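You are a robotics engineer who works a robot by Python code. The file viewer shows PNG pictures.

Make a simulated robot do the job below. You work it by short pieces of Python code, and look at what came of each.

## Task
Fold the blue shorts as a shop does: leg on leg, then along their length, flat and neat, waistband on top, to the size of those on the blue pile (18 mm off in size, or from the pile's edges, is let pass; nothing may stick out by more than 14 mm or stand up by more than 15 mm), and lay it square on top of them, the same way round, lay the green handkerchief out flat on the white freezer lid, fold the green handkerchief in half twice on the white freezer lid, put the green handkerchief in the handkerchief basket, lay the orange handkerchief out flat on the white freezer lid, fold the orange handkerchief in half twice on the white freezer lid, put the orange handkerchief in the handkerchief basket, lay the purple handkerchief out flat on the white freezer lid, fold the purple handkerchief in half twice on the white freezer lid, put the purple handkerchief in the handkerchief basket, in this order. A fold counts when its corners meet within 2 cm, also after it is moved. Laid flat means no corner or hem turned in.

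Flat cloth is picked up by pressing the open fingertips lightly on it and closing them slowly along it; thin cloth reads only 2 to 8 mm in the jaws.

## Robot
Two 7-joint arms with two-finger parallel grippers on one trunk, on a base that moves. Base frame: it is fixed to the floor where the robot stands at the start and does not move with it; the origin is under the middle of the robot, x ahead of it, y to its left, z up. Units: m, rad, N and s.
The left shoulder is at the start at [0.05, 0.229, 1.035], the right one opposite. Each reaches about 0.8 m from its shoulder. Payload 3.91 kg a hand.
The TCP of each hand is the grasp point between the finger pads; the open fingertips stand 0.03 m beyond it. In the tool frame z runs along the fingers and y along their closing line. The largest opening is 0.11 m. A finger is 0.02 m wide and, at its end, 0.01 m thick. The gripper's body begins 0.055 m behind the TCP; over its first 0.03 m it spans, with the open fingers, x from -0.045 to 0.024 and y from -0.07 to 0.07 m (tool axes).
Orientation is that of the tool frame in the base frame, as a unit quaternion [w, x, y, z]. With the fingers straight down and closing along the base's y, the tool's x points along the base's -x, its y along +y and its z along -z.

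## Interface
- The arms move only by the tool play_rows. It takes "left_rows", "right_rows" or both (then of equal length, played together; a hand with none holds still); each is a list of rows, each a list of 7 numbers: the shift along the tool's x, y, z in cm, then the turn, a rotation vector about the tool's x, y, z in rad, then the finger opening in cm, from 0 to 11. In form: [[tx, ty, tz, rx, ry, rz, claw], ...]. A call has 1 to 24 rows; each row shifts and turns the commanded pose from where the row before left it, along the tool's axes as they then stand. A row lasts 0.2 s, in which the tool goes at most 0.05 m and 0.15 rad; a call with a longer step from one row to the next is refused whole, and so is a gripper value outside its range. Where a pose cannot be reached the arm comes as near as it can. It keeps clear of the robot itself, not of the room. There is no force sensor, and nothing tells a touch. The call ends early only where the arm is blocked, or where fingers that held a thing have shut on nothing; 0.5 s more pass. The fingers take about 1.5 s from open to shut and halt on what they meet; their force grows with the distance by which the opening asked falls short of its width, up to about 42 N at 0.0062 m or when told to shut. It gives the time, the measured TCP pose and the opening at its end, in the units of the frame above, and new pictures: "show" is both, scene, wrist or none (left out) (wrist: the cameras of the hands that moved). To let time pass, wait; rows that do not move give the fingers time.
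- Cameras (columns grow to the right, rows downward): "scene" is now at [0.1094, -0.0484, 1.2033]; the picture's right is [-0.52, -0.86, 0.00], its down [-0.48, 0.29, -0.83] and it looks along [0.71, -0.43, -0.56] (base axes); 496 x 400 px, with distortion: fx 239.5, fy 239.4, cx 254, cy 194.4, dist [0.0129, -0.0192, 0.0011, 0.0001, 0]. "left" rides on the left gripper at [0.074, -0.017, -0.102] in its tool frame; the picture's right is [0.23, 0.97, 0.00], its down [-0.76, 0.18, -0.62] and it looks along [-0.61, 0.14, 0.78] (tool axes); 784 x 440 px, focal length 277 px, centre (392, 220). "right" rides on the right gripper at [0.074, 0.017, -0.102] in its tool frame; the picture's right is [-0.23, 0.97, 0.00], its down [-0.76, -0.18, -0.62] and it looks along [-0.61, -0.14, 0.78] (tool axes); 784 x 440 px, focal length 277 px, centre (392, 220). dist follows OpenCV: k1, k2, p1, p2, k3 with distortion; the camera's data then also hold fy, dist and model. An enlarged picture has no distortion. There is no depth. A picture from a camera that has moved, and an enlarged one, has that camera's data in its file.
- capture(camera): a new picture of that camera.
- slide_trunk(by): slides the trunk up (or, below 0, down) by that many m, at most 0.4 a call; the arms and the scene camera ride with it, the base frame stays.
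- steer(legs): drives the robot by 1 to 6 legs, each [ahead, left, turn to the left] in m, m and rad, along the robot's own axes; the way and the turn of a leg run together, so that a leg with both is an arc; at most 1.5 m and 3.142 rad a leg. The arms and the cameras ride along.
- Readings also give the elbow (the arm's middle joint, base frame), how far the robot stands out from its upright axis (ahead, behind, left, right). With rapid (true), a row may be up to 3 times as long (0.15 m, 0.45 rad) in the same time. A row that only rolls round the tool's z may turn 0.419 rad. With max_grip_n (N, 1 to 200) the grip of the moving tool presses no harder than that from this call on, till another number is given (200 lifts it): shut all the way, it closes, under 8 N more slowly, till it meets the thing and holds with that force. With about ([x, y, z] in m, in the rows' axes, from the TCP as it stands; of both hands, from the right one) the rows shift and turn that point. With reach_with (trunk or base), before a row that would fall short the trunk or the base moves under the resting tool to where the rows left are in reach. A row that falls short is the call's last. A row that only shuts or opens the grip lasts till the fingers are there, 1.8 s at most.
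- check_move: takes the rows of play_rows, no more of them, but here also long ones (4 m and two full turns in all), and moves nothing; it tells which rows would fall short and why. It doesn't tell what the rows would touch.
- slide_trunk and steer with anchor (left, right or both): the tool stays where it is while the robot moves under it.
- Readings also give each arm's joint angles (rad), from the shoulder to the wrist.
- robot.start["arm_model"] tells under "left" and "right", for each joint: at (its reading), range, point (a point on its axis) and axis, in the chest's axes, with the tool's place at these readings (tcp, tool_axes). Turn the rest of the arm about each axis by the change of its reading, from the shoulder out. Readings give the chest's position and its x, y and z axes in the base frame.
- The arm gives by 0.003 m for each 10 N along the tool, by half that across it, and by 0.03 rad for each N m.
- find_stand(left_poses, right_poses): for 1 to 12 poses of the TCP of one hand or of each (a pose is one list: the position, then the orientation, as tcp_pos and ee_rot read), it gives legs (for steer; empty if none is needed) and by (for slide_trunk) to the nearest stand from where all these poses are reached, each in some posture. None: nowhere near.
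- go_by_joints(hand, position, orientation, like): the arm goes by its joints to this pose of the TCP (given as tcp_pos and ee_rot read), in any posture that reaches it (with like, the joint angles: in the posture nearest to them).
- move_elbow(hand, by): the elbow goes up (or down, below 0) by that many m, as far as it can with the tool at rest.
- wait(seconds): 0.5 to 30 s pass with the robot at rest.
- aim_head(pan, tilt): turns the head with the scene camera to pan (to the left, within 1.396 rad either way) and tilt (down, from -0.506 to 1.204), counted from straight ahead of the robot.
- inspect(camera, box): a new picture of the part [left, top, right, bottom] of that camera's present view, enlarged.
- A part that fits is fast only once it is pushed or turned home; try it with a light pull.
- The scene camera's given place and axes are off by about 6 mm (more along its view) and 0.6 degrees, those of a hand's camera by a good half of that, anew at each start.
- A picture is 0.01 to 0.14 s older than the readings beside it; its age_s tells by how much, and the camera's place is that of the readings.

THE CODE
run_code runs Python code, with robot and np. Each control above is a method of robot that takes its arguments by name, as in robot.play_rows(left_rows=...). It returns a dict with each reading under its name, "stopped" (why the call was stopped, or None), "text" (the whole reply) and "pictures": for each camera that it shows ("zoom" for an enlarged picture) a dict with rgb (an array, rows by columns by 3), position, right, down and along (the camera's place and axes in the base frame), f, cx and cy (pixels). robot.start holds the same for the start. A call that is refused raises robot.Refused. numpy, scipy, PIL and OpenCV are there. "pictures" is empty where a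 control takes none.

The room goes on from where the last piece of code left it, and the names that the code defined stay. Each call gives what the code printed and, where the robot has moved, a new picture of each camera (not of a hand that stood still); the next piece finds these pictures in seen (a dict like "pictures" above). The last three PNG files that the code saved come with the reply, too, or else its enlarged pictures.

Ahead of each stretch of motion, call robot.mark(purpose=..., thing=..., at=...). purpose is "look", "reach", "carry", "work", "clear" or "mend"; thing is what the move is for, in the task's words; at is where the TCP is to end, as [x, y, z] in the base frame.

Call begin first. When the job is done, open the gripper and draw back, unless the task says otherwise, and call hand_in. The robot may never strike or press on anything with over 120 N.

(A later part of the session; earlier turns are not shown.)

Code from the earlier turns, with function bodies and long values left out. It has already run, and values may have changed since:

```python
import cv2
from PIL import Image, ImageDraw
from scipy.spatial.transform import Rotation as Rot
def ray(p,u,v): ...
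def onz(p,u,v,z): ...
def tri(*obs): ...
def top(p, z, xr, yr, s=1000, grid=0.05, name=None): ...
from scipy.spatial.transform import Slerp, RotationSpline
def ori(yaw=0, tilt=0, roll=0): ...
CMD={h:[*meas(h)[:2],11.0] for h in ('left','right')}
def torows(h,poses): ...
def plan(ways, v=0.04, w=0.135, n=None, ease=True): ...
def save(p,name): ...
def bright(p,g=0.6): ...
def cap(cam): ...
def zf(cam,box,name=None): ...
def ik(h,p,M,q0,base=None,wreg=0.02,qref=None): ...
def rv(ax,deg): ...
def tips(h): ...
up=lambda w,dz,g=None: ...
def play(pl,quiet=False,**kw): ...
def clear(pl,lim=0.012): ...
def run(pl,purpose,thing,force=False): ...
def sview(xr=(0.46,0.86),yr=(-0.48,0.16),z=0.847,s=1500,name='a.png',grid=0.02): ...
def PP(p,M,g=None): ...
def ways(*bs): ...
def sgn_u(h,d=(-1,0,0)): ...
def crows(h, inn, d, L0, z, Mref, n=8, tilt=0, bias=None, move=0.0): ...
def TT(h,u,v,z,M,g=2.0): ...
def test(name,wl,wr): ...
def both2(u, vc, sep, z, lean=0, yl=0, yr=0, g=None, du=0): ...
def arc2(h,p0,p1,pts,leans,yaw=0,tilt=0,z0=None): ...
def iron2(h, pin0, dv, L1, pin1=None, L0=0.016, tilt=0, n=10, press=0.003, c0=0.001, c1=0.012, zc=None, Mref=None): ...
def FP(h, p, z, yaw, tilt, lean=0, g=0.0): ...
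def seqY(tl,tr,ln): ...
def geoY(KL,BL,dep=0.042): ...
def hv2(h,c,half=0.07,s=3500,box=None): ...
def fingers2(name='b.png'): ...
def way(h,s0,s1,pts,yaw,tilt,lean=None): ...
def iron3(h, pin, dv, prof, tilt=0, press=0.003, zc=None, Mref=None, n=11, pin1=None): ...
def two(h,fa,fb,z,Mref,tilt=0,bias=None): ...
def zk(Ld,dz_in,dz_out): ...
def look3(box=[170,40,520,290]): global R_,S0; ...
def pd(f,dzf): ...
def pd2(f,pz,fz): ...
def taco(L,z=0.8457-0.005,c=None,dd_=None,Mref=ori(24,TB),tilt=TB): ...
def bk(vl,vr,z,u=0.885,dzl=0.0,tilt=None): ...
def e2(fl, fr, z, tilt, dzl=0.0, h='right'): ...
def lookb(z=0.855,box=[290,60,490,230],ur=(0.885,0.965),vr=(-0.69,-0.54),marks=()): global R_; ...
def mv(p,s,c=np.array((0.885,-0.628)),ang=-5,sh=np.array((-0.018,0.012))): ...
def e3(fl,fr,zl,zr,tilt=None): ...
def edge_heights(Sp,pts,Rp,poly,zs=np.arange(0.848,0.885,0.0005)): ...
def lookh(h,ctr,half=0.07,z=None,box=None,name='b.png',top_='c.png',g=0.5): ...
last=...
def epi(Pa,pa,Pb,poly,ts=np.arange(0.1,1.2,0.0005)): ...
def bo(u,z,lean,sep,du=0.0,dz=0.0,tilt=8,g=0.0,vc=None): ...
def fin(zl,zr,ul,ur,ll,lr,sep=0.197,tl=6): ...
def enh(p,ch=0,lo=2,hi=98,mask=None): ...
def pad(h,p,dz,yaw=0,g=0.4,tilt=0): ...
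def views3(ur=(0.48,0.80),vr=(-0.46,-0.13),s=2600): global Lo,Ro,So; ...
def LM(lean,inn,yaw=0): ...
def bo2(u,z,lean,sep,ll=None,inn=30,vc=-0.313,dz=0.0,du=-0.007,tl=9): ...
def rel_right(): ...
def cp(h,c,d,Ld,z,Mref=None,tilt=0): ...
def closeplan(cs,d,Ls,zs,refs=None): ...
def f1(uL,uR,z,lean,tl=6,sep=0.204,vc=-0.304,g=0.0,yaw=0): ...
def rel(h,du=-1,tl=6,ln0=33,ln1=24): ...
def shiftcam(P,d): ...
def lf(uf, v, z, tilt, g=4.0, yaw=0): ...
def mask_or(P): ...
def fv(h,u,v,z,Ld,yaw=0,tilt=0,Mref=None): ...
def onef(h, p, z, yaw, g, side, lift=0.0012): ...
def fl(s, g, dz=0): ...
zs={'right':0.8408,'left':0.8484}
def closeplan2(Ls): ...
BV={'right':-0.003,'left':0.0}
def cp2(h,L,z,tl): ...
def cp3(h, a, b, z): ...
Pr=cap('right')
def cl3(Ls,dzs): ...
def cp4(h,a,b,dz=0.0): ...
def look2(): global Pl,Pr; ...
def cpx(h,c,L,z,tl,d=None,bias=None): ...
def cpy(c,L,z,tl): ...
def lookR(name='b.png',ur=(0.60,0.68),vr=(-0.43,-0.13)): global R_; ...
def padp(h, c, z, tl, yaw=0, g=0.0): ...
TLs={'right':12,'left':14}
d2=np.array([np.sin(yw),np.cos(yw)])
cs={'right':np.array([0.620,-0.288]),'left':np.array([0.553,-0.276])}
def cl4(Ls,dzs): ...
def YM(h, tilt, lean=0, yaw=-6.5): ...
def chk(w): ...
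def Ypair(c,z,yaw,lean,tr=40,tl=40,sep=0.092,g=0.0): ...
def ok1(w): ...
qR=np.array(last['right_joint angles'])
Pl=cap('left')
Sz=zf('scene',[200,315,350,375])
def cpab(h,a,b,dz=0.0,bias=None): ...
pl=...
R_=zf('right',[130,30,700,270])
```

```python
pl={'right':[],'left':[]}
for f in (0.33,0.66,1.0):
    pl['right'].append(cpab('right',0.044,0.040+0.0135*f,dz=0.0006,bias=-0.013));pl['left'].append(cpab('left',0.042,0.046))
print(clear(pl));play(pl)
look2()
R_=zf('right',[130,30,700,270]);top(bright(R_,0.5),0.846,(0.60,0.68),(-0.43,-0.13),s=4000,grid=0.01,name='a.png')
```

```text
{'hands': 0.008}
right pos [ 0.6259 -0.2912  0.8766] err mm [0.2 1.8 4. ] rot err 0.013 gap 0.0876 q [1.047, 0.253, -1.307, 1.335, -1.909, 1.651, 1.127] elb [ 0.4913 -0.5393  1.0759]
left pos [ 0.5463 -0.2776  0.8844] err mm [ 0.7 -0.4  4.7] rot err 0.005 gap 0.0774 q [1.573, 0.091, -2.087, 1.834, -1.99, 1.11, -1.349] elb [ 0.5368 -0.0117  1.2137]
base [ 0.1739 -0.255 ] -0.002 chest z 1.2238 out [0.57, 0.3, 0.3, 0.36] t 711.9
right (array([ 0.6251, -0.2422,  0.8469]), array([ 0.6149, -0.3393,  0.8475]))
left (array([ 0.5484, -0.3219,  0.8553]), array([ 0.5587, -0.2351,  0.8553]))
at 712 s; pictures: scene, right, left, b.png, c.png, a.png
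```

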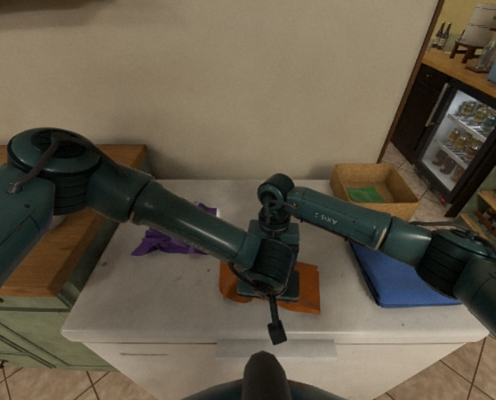

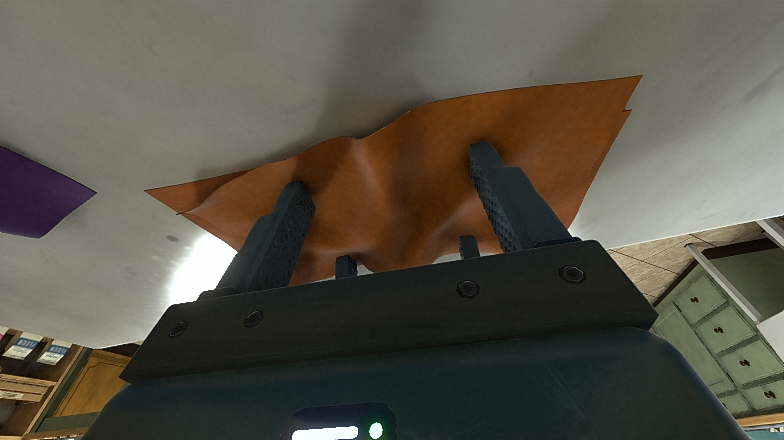

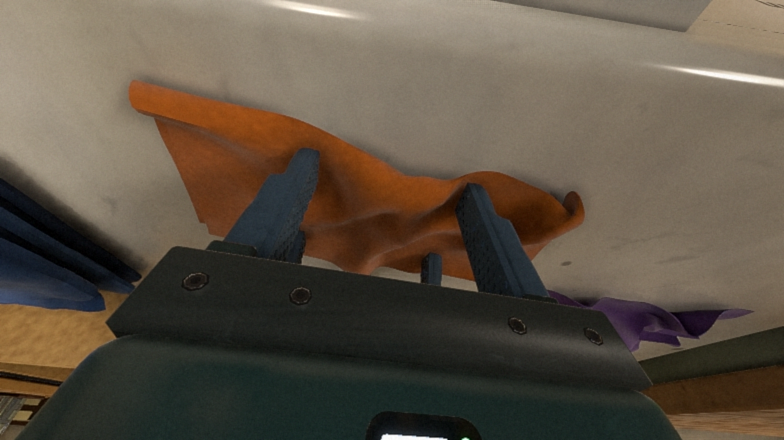

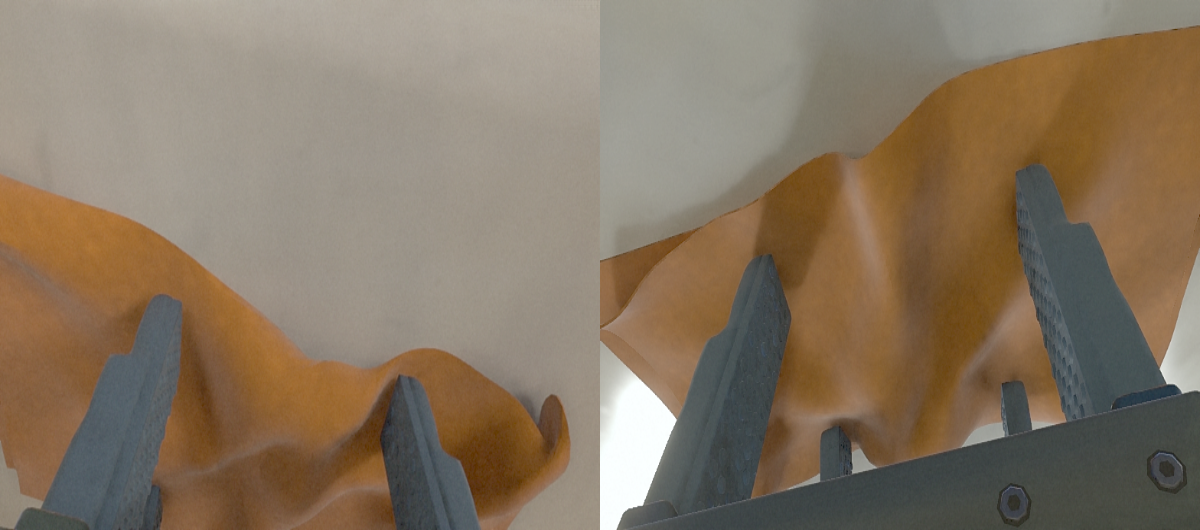

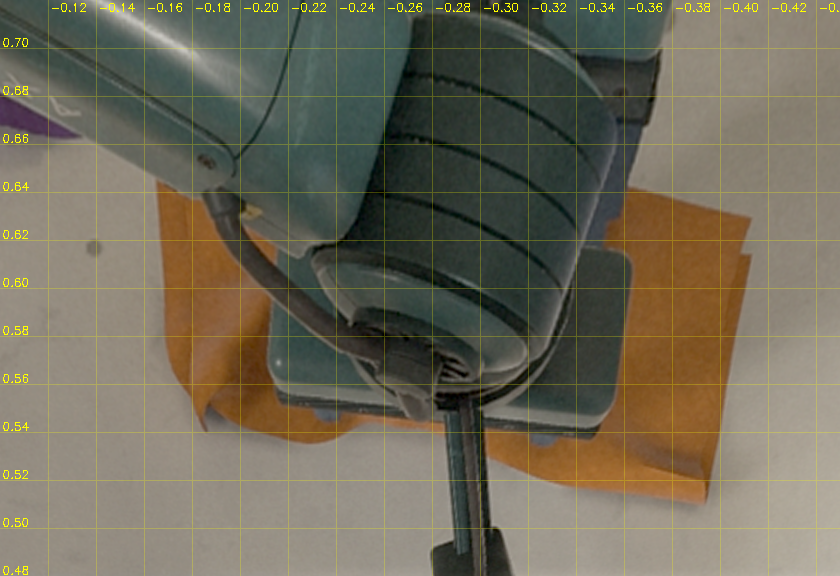

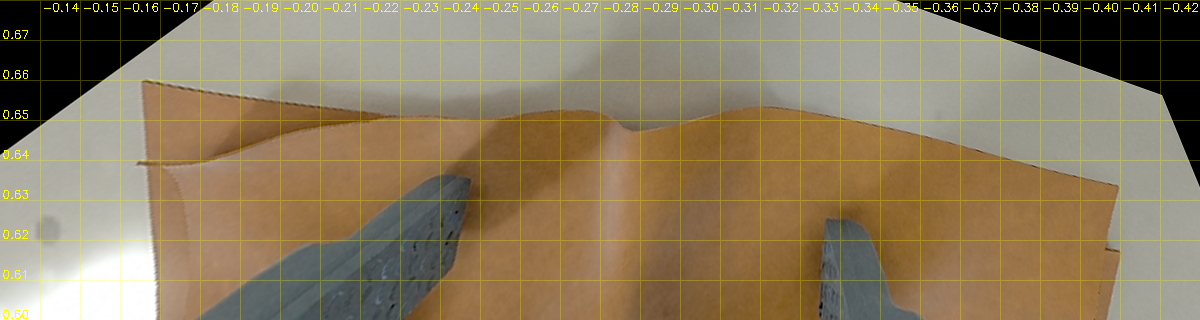

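```python
pl={'right':[]}
for f in (0.5,1.0):
    pl['right'].append(cpab('right',0.044,0.0535+0.0085*f,dz=0.0006,bias=-0.013))
play(pl)
look2()
R_=zf('right',[130,30,700,270]);top(bright(R_,0.5),0.846,(0.60,0.68),(-0.43,-0.13),s=4000,grid=0.01,name='a.png')
```

```text
right pos [ 0.6256 -0.295   0.8765] err mm [0.3 2.2 3.9] rot err 0.011 gap 0.0957 q [1.045, 0.264, -1.306, 1.34, -1.906, 1.653, 1.121] elb [ 0.4905 -0.5427  1.0761]
base [ 0.1739 -0.255 ] -0.002 chest z 1.2238 out [0.57, 0.3, 0.3, 0.36] t 712.6
right (array([ 0.625 , -0.242 ,  0.8469]), array([ 0.6139, -0.3471,  0.8474]))
left (array([ 0.5484, -0.322 ,  0.8553]), array([ 0.5586, -0.2352,  0.8553]))
at 713 s; pictures: scene, right, b.png, c.png, a.png
```

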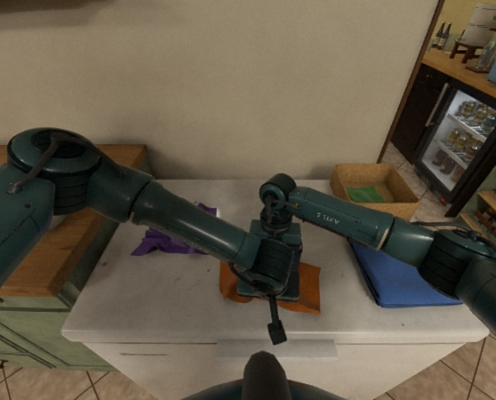

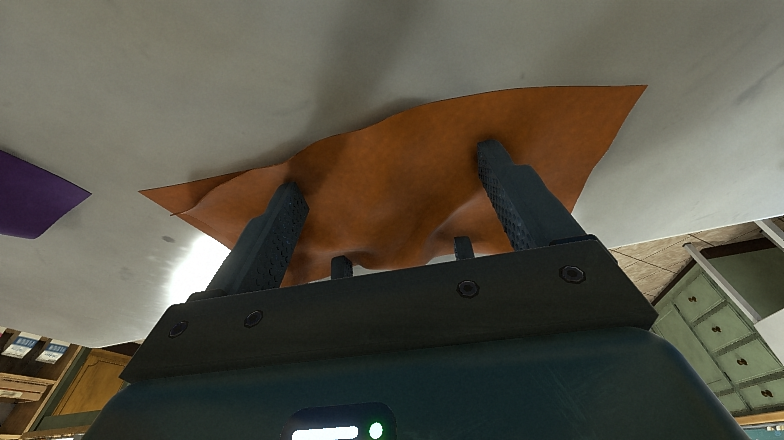

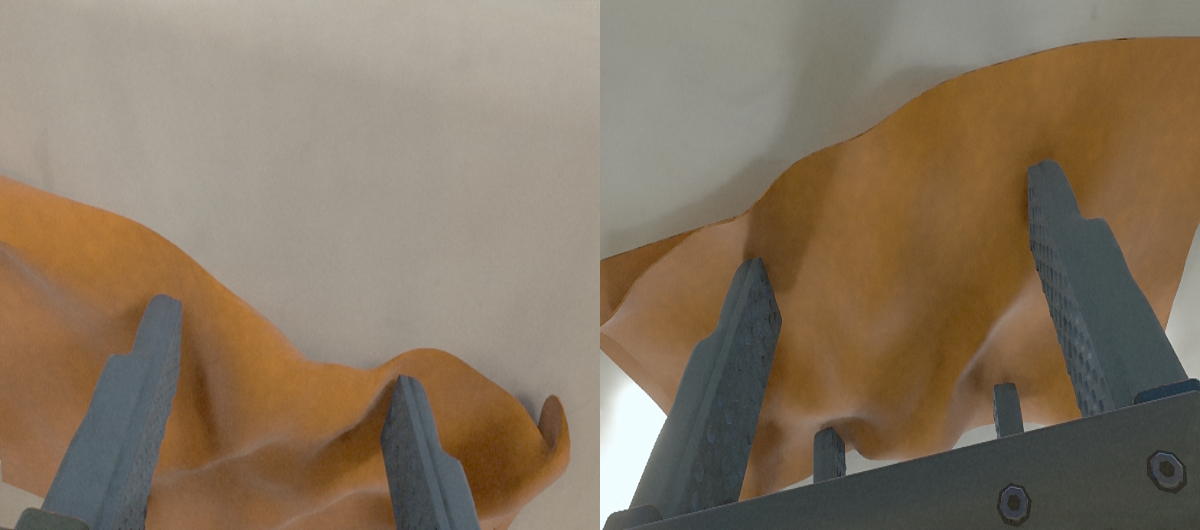

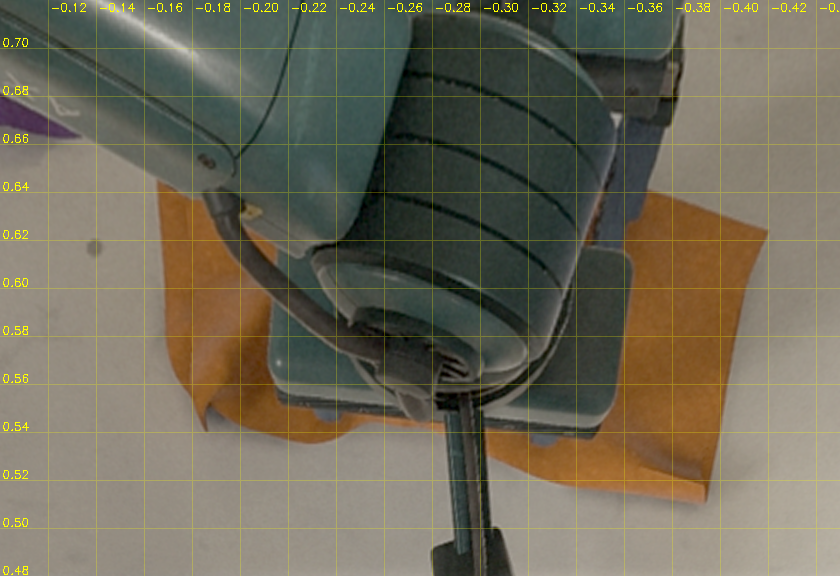

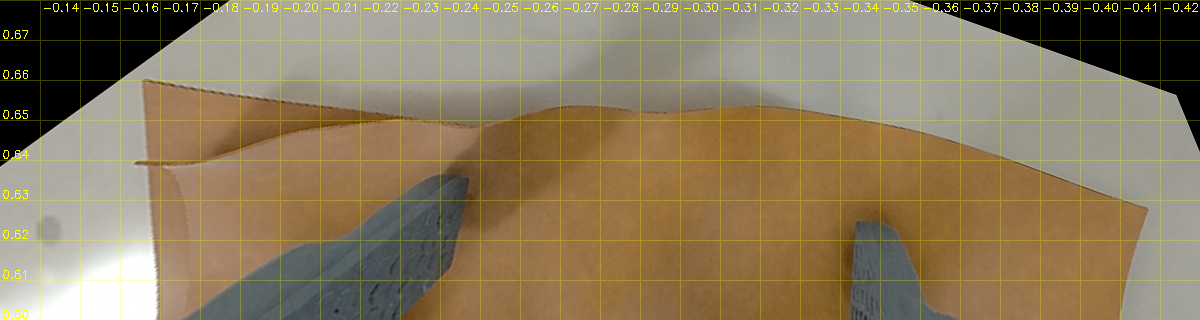

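```python
YT={'right':40,'left':43};YAW=-8.0
yc={'right':np.array([0.628,-0.291]),'left':np.array([0.543,-0.2755])}
yz={'right':0.8415,'left':0.850}
def yp(h,L,dz=0.0,out=0.0,dv=0.0,tl=None,bias=None):
    tl=YT[h] if tl is None else tl
    e=np.array([np.cos(np.radians(YAW)),np.sin(np.radians(YAW))]);n=np.array([-e[1],e[0]]);s=1 if h=='right' else -1
    c=yc[h]+s*e*(out-0.009*np.cos(np.radians(tl)))+n*dv
    M=YM(h,tl,0,YAW);M=rv([e[0],e[1],0],np.degrees((BV[h] if bias is None else bias))*(1 if h=='right' else -1))@M
    return PP((*c,yz[h]+dz+0.009*np.sin(np.radians(tl))),M,max(0,(L-0.01)*100))
w={'right':[up(CMD['right'],0.013),yp('right',0.112,0.028,tl=22),yp('right',0.118,0.022)],
   'left':[up(CMD['left'],0.013),yp('left',0.105,0.028,tl=25),yp('left',0.118,0.022)]}
pl=plan(w,v=0.013)
run(pl,'reach','orange handkerchief (second fold)')
look2()
R_=zf('right',[130,0,700,260]);top(bright(R_,0.5),0.846,(0.60,0.68),(-0.43,-0.13),s=4000,grid=0.01,name='b.png')
```

```text
ok 5 {'hands': 0.011}
right pos [ 0.6402 -0.2925  0.8931] err mm [-0.   0.2  0.8] rot err 0.005 gap 0.1076 q [1.134, -0.009, -1.236, 0.616, -1.614, 1.922, 0.777] elb [ 0.5078 -0.4593  1.099 ]
left pos [ 0.5287 -0.2733  0.9   ] err mm [-0.6  0.3 -0.1] rot err 0.006 gap 0.1082 q [1.559, -0.024, -2.246, 2.075, -2.597, 1.454, -0.831] elb [ 0.5351 -0.046   1.2068]
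base [ 0.1739 -0.255 ] -0.002 chest z 1.2236 out [0.65, 0.3, 0.3, 0.3] t 714.1
right (array([ 0.6292, -0.2315,  0.8703]), array([ 0.6129, -0.3479,  0.8701]))
left (array([ 0.5406, -0.3347,  0.8782]), array([ 0.5574, -0.2177,  0.8781]))
at 714 s; pictures: scene, right, left, a.png, c.png, b.png
```

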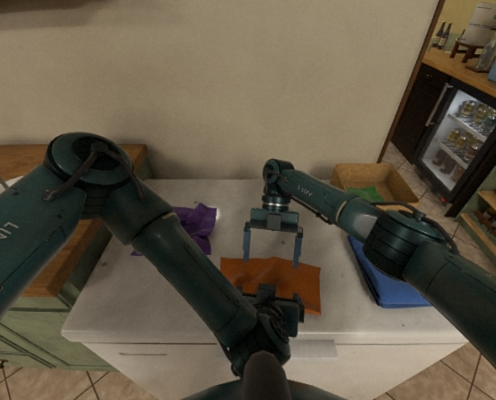

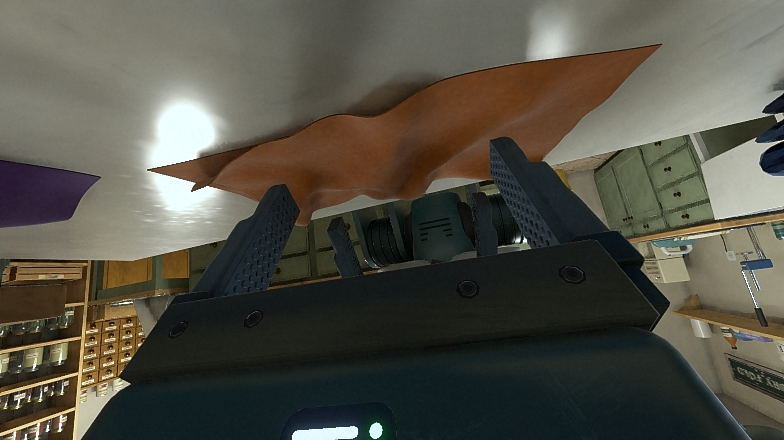

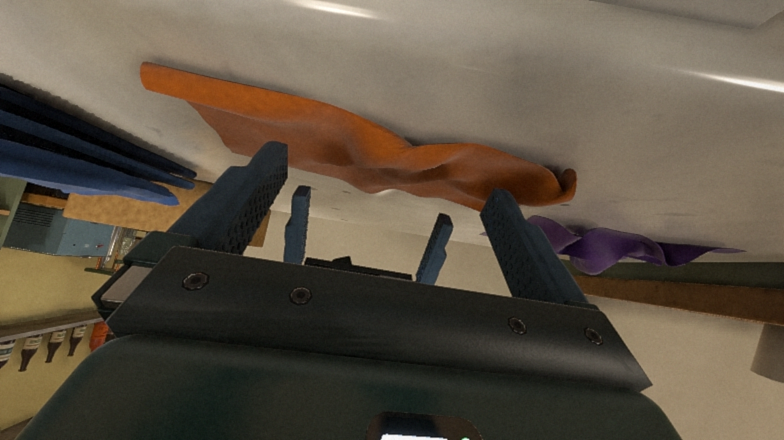

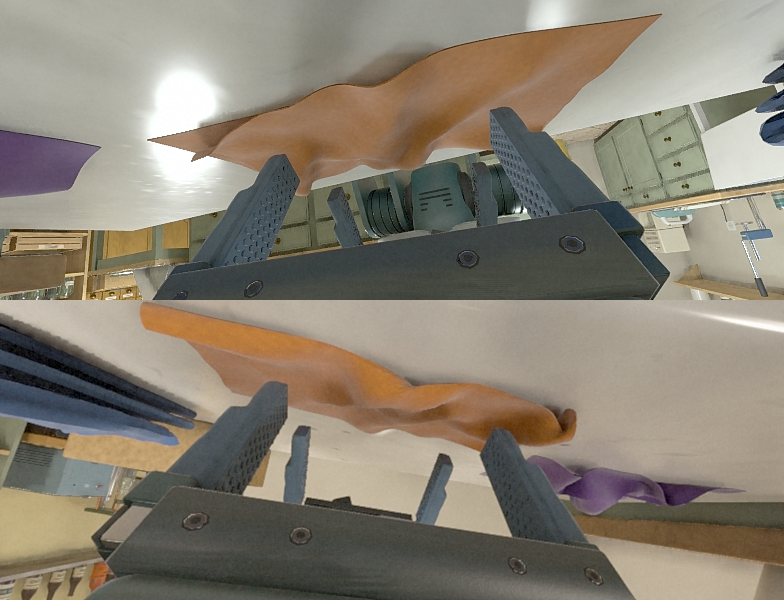

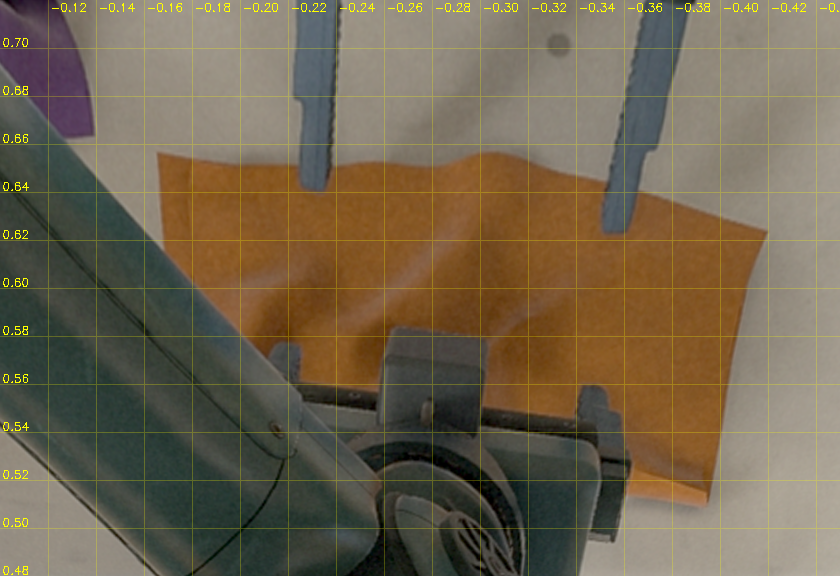

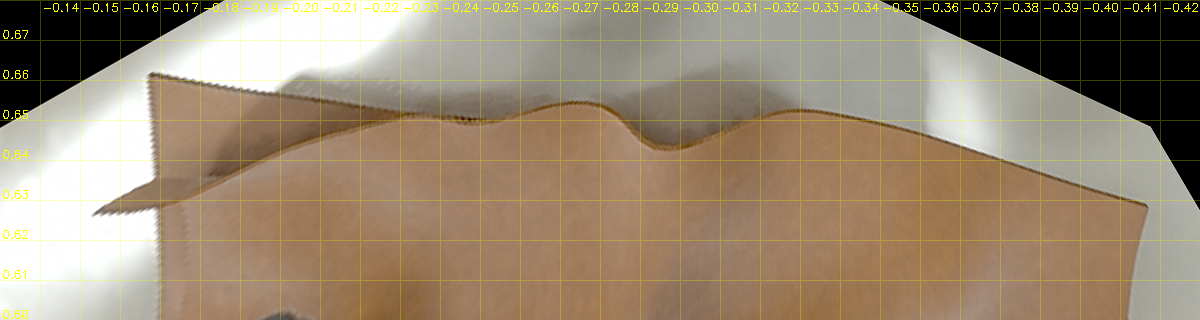

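```python
L_=zf('left',[120,40,600,240]);q=bright(L_,0.6)
im=top(q,0.8545,(0.49,0.60),(-0.42,-0.15),s=4000,grid=0.01)
for s_ in (1,-1):
    c=yc['left']+s_*0.059*np.array([np.sin(np.radians(8)),np.cos(np.radians(8))]);cv2.drawMarker(im,(int((-0.15-c[1])*4000),int((0.60-c[0])*4000)),(0,0,255),cv2.MARKER_CROSS,20,2)
Image.fromarray(im).save('a.png');save(q,'b.png')
```

```text
at 714 s; pictures: a.png, b.png
```

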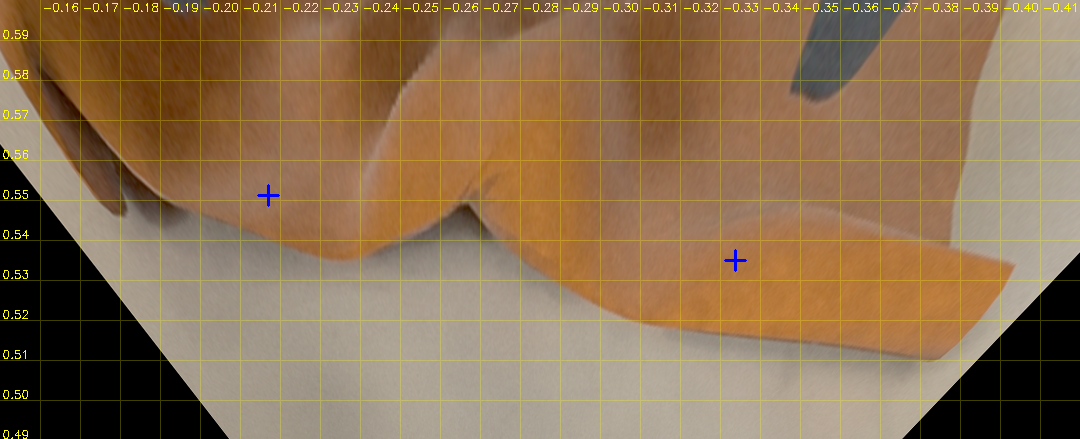

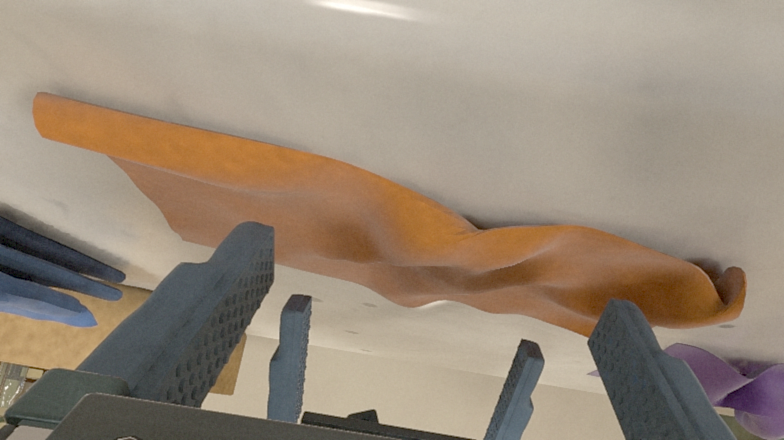

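```python
yc['left']=np.array([0.5435,-0.2745])
def yl(Ls,dzs,outs=None):
    outs=outs or [(0,0)]*len(Ls)
    return {h:[yp(h,L,dz,o[0 if h=='right' else 1]) for L,dz,o in zip(Ls,dzs,outs)] for h in ('right','left')}
pl=yl([0.118]*4,[0.012,0.005,0.001,0.001])
run(pl,'work','orange handkerchief (second fold)')
for h in yc: print(h,tips(h))
```

```text
ok 4 {'hands': 0.086}
right pos [ 0.6402 -0.2925  0.8751] err mm [-0.   0.2  3.8] rot err 0.002 gap 0.1076 q [1.126, -0.049, -1.255, 0.518, -1.634, 1.888, 0.712] elb [ 0.5054 -0.4463  1.0969]
left pos [ 0.5298 -0.2728  0.8812] err mm [ 0.  -0.2  2.1] rot err 0.006 gap 0.1085 q [1.517, -0.037, -2.285, 2.028, -2.635, 1.438, -0.82] elb [ 0.5342 -0.0498  1.1939]
base [ 0.1738 -0.2551] -0.003 chest z 1.2239 out [0.65, 0.3, 0.3, 0.3] t 714.9
right (array([ 0.6293, -0.2315,  0.8522]), array([ 0.6129, -0.348 ,  0.8521]))
left (array([ 0.5419, -0.3343,  0.8593]), array([ 0.5584, -0.2169,  0.8595]))
at 715 s; pictures: scene, right, left
```

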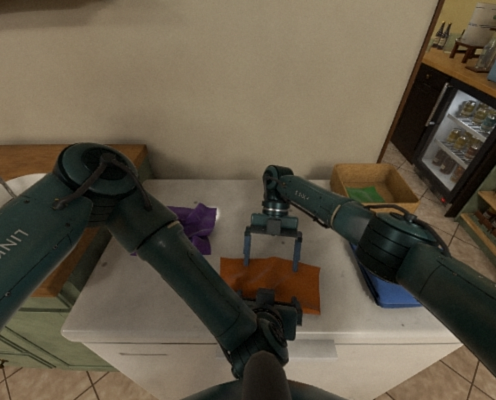

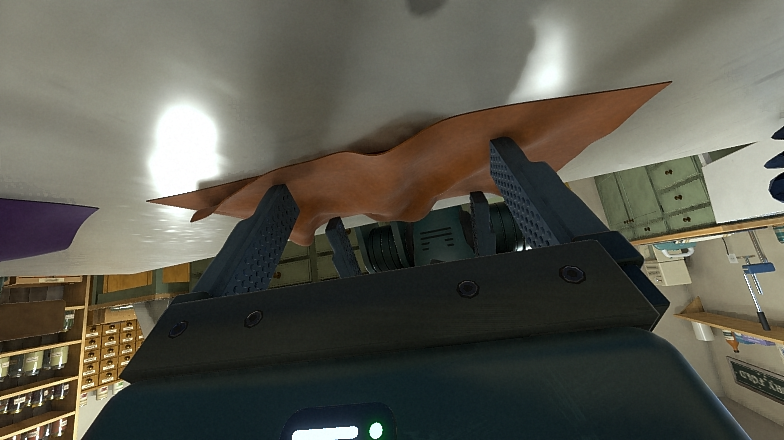

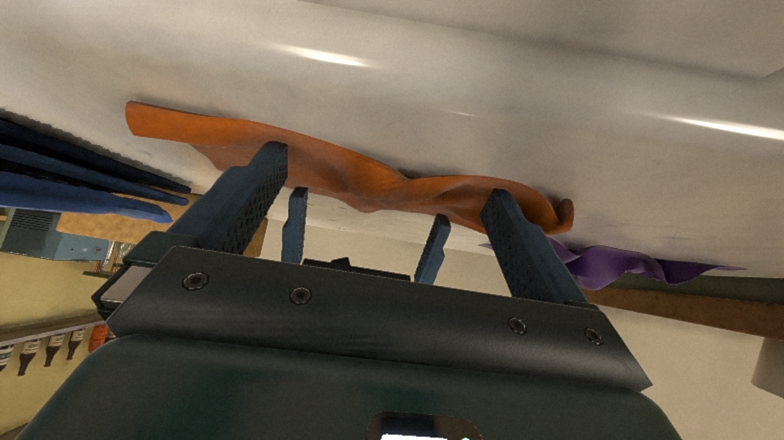

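```python
yz={'right':0.8423,'left':0.8495}
Ls=list(np.linspace(0.118,0.062,9));play(yl(Ls,[0]*9))
def look4():
    global Pr,Pl
    Pr=cap('right');Pl=cap('left')
    R_=zf('right',[170,50,680,290]);L_=zf('left',[130,70,600,290])
    Image.fromarray(np.vstack([bright(R_,0.55)['rgb'],bright(L_,0.55)['rgb']])).save('a.png')
    top(bright(R_,0.5),0.846,(0.60,0.68),(-0.43,-0.13),s=4000,grid=0.01,name='b.png')
    sview((0.48,0.72),(-0.45,-0.10),s=2400,name='c.png')
look4()
```

```text
right pos [ 0.64   -0.2923  0.8751] err mm [-0.3  0.4  4. ] rot err 0.01 gap 0.0502 q [1.127, -0.052, -1.257, 0.513, -1.632, 1.892, 0.702] elb [ 0.506  -0.445   1.0969]
left pos [ 0.5296 -0.2728  0.881 ] err mm [-0.2 -0.3  3.4] rot err 0.008 gap 0.0499 q [1.517, -0.038, -2.285, 2.028, -2.637, 1.442, -0.817] elb [ 0.5342 -0.0498  1.1939]
base [ 0.1739 -0.255 ] -0.002 chest z 1.2236 out [0.65, 0.3, 0.3, 0.3] t 718.6
at 719 s; pictures: scene, right, left, a.png, b.png, c.png
```

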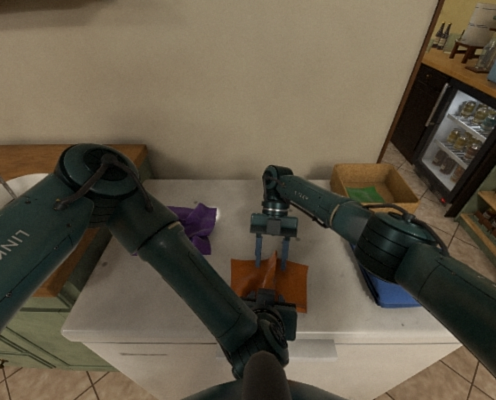

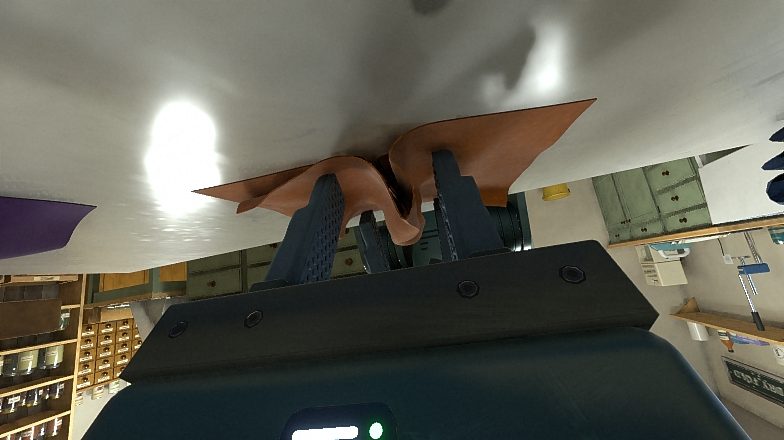

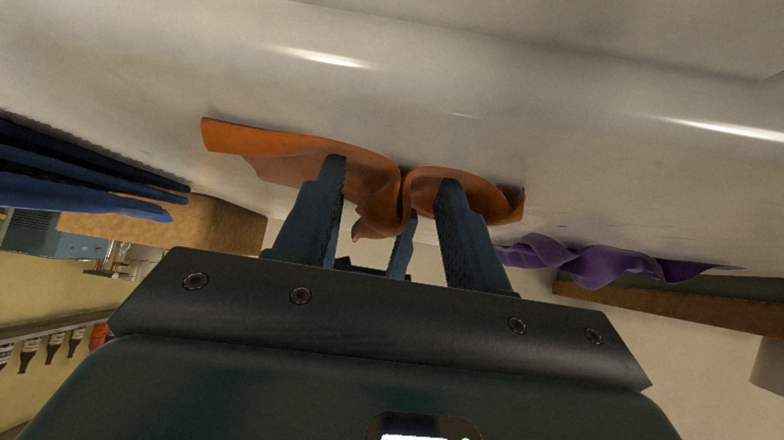

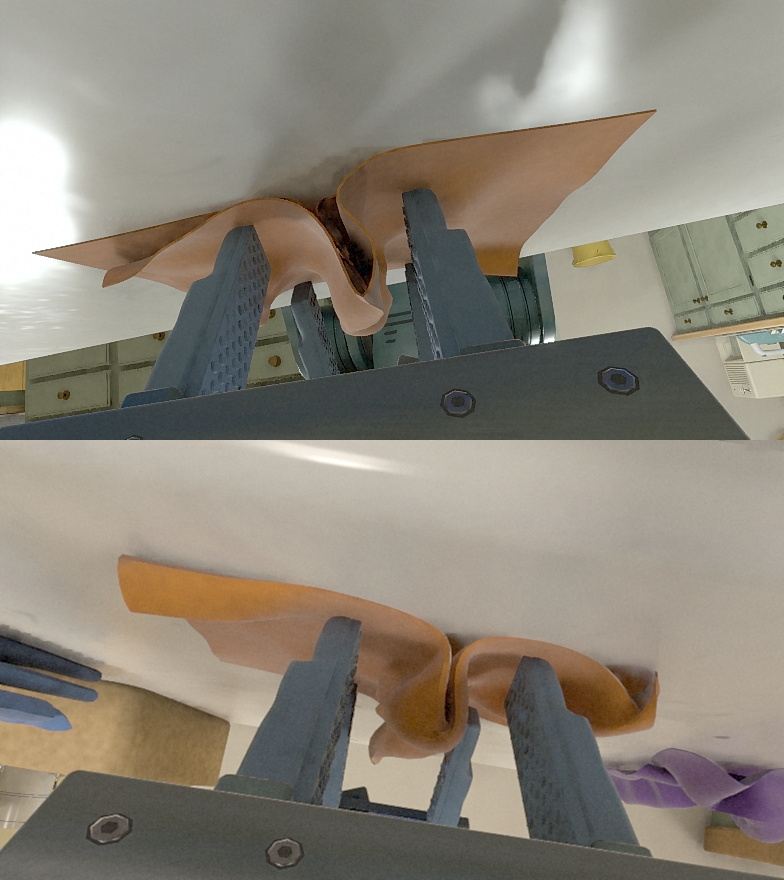

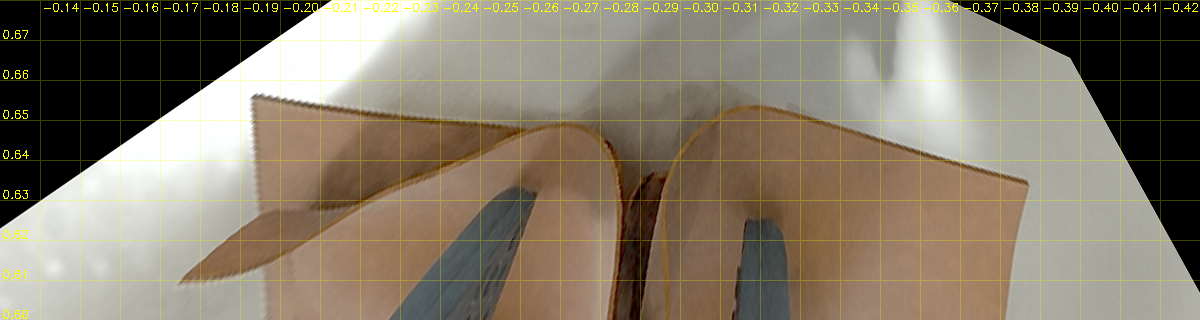

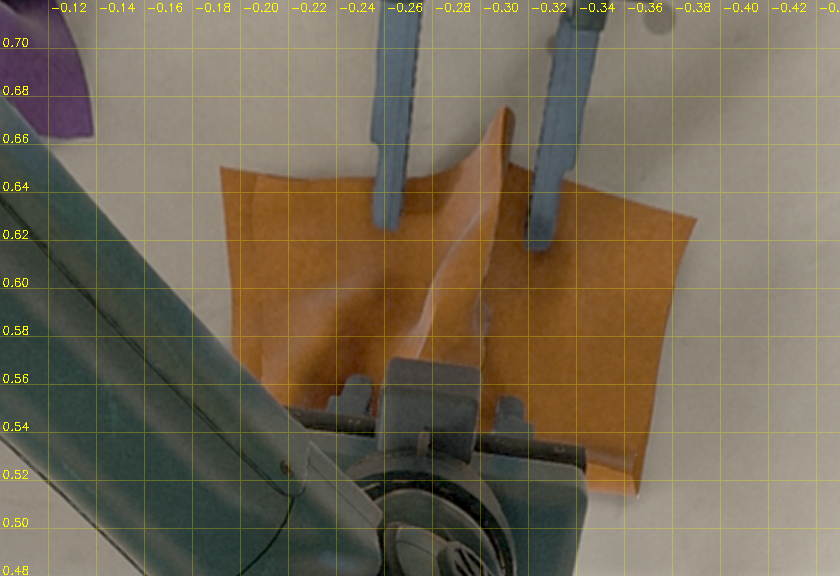

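```python
Ls=list(np.linspace(0.0555,0.028,5));play(yl(Ls,[0]*5))
look4()
for h in yc: print(h,tips(h))
```

```text
right pos [ 0.6403 -0.2919  0.8751] err mm [-0.   0.8  4. ] rot err 0.007 gap 0.0159 q [1.127, -0.051, -1.257, 0.515, -1.63, 1.888, 0.705] elb [ 0.5065 -0.446   1.0969]
left pos [ 0.5294 -0.273   0.8809] err mm [-0.3 -0.4  3.3] rot err 0.012 gap 0.0157 q [1.517, -0.038, -2.288, 2.03, -2.648, 1.44, -0.813] elb [ 0.5342 -0.0498  1.1939]
base [ 0.1739 -0.255 ] -0.002 chest z 1.2236 out [0.65, 0.3, 0.3, 0.3] t 721.0
right (array([ 0.6228, -0.2764,  0.8522]), array([ 0.6193, -0.302 ,  0.8522]))
left (array([ 0.5481, -0.2887,  0.8592]), array([ 0.5517, -0.2633,  0.8592]))
at 721 s; pictures: scene, right, left, a.png, b.png, c.png
```

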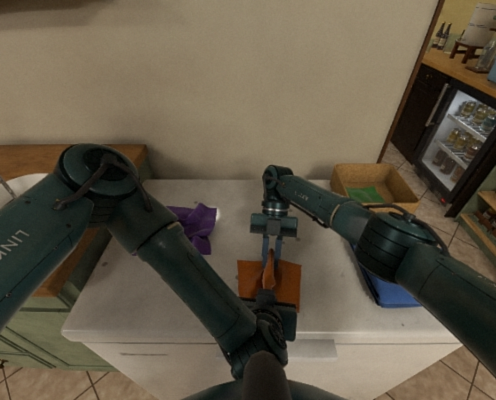

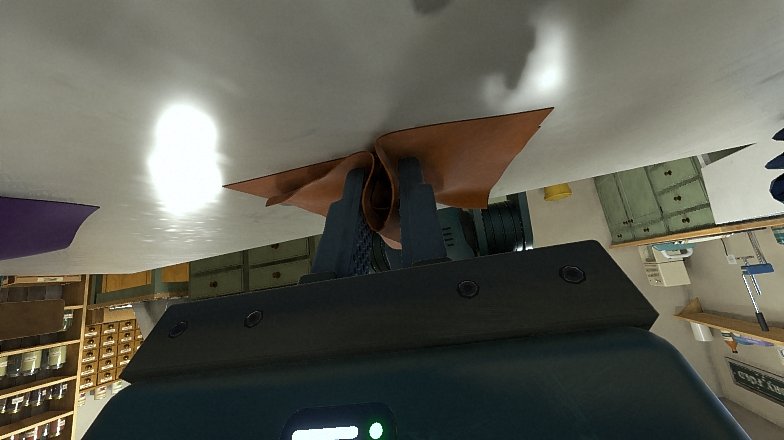

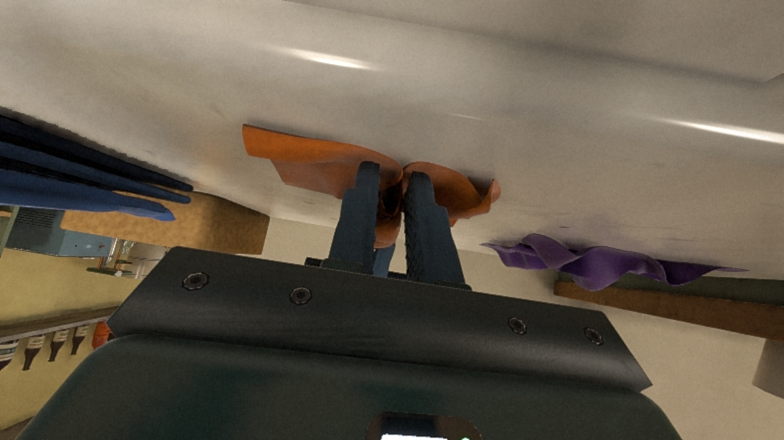

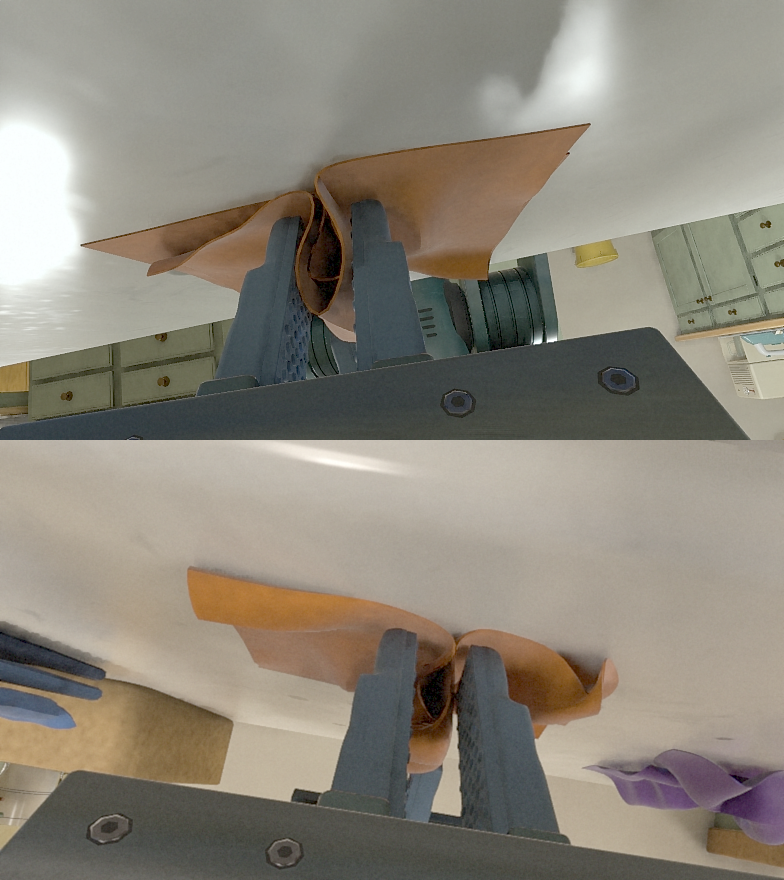

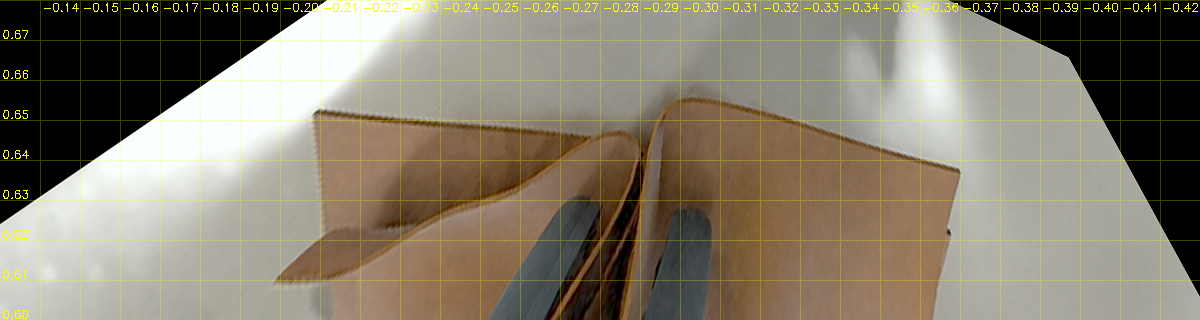

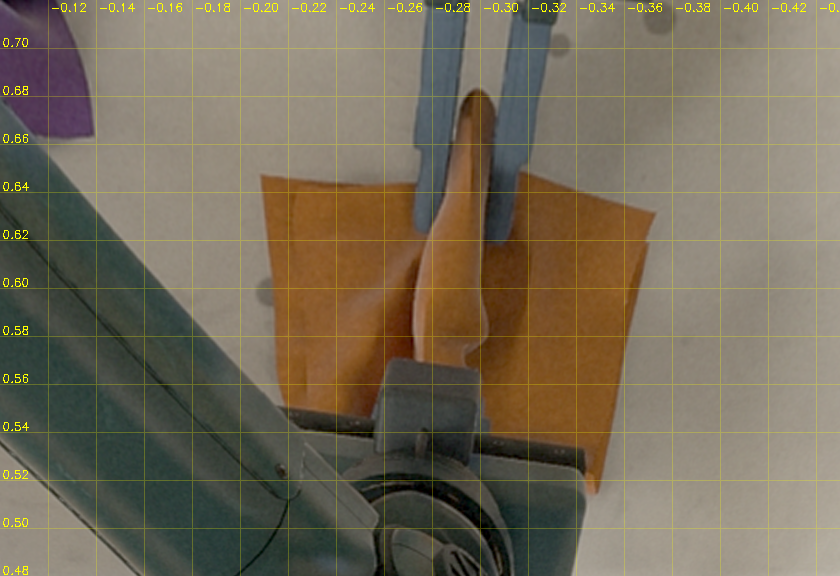

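```python
Rz=zf('right',[335,135,435,255]);save(bright(Rz,0.4),'a.png')
Sz=zf('scene',[230,240,310,300]);save(bright(Sz,0.6),'b.png')
Lz=zf('left',[340,145,450,260]);save(bright(Lz,0.4),'c.png')
print(Rz['rgb'].shape,Sz['rgb'].shape,Lz['rgb'].shape,Sz['position'],Rz['position'],Lz['position'])
```

```text
(440, 784, 3) (394, 496, 3) (440, 784, 3) [ 0.2919 -0.2509  1.3807] [ 0.759  -0.3287  0.9055] [ 0.4041 -0.2714  0.9008]
at 721 s; pictures: a.png, b.png, c.png
```

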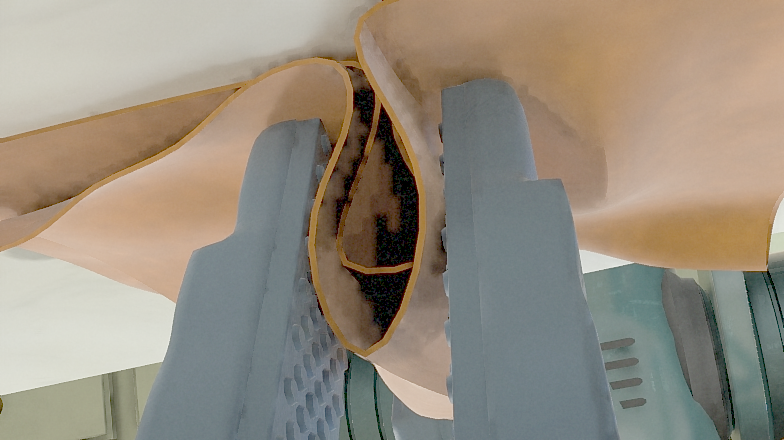

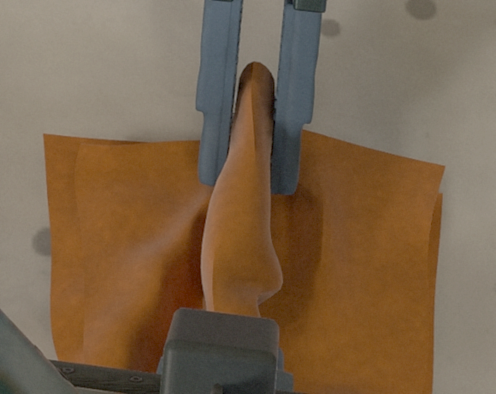

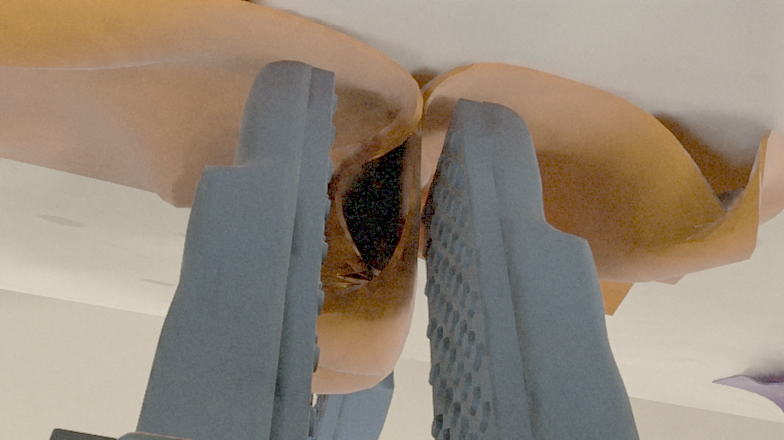

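```python
Ss=shiftcam(Sz,[0.004,0.003,0.0])
print('outer crest',tri((Rz,365,353),(Ss,255,61)))
def onplane(P,x,y,u):
    o,d=ray(P,x,y);return o+d*(u-o[0])/d[0]
for u in (0.636,0.642): print('inner crest',onplane(Rz,368,270,u))
print('NL',onz(Ss,44,134,0.846),'FR',onz(Ss,445,166,0.846),'NR',onz(Ss,443,193,0.846))
print('FL',tri((Pr,265,205),(Ss,80,139)))
print('left crest',[onplane(Lz,365,278,u) for u in (0.535,0.545)])
```

```text
outer crest (array([ 0.6579, -0.2926,  0.8868]), [0.0003, 0.0003])
inner crest [ 0.636  -0.2872  0.8719]
inner crest [ 0.642  -0.2892  0.8736]
NL [ 0.6515 -0.2059  0.846 ] FR [ 0.6356 -0.3707  0.846 ] NR [ 0.6233 -0.3679  0.846 ]
FL (array([ 0.6401, -0.2229,  0.8576]), [0.0016, 0.0016])
left crest [array([ 0.535 , -0.2737,  0.8804]), array([ 0.545 , -0.2738,  0.8788])]
at 721 s; pictures: none, as the robot has not moved
```

```python
play(yl([0.023,0.019],[0,0]))
look4()
```

```text
right pos [ 0.6403 -0.292   0.8751] err mm [0.  0.7 4. ] rot err 0.008 gap 0.0104 q [1.126, -0.049, -1.257, 0.52, -1.628, 1.888, 0.707] elb [ 0.5067 -0.4469  1.0959]
left pos [ 0.5293 -0.273   0.881 ] err mm [-0.4 -0.5  3.4] rot err 0.016 gap 0.0084 q [1.515, -0.04, -2.288, 2.032, -2.649, 1.443, -0.812] elb [ 0.5341 -0.0497  1.1929]
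base [ 0.1739 -0.255 ] -0.002 chest z 1.2236 out [0.65, 0.3, 0.3, 0.3] t 722.2
at 722 s; pictures: scene, right, left, a.png, b.png, c.png
```

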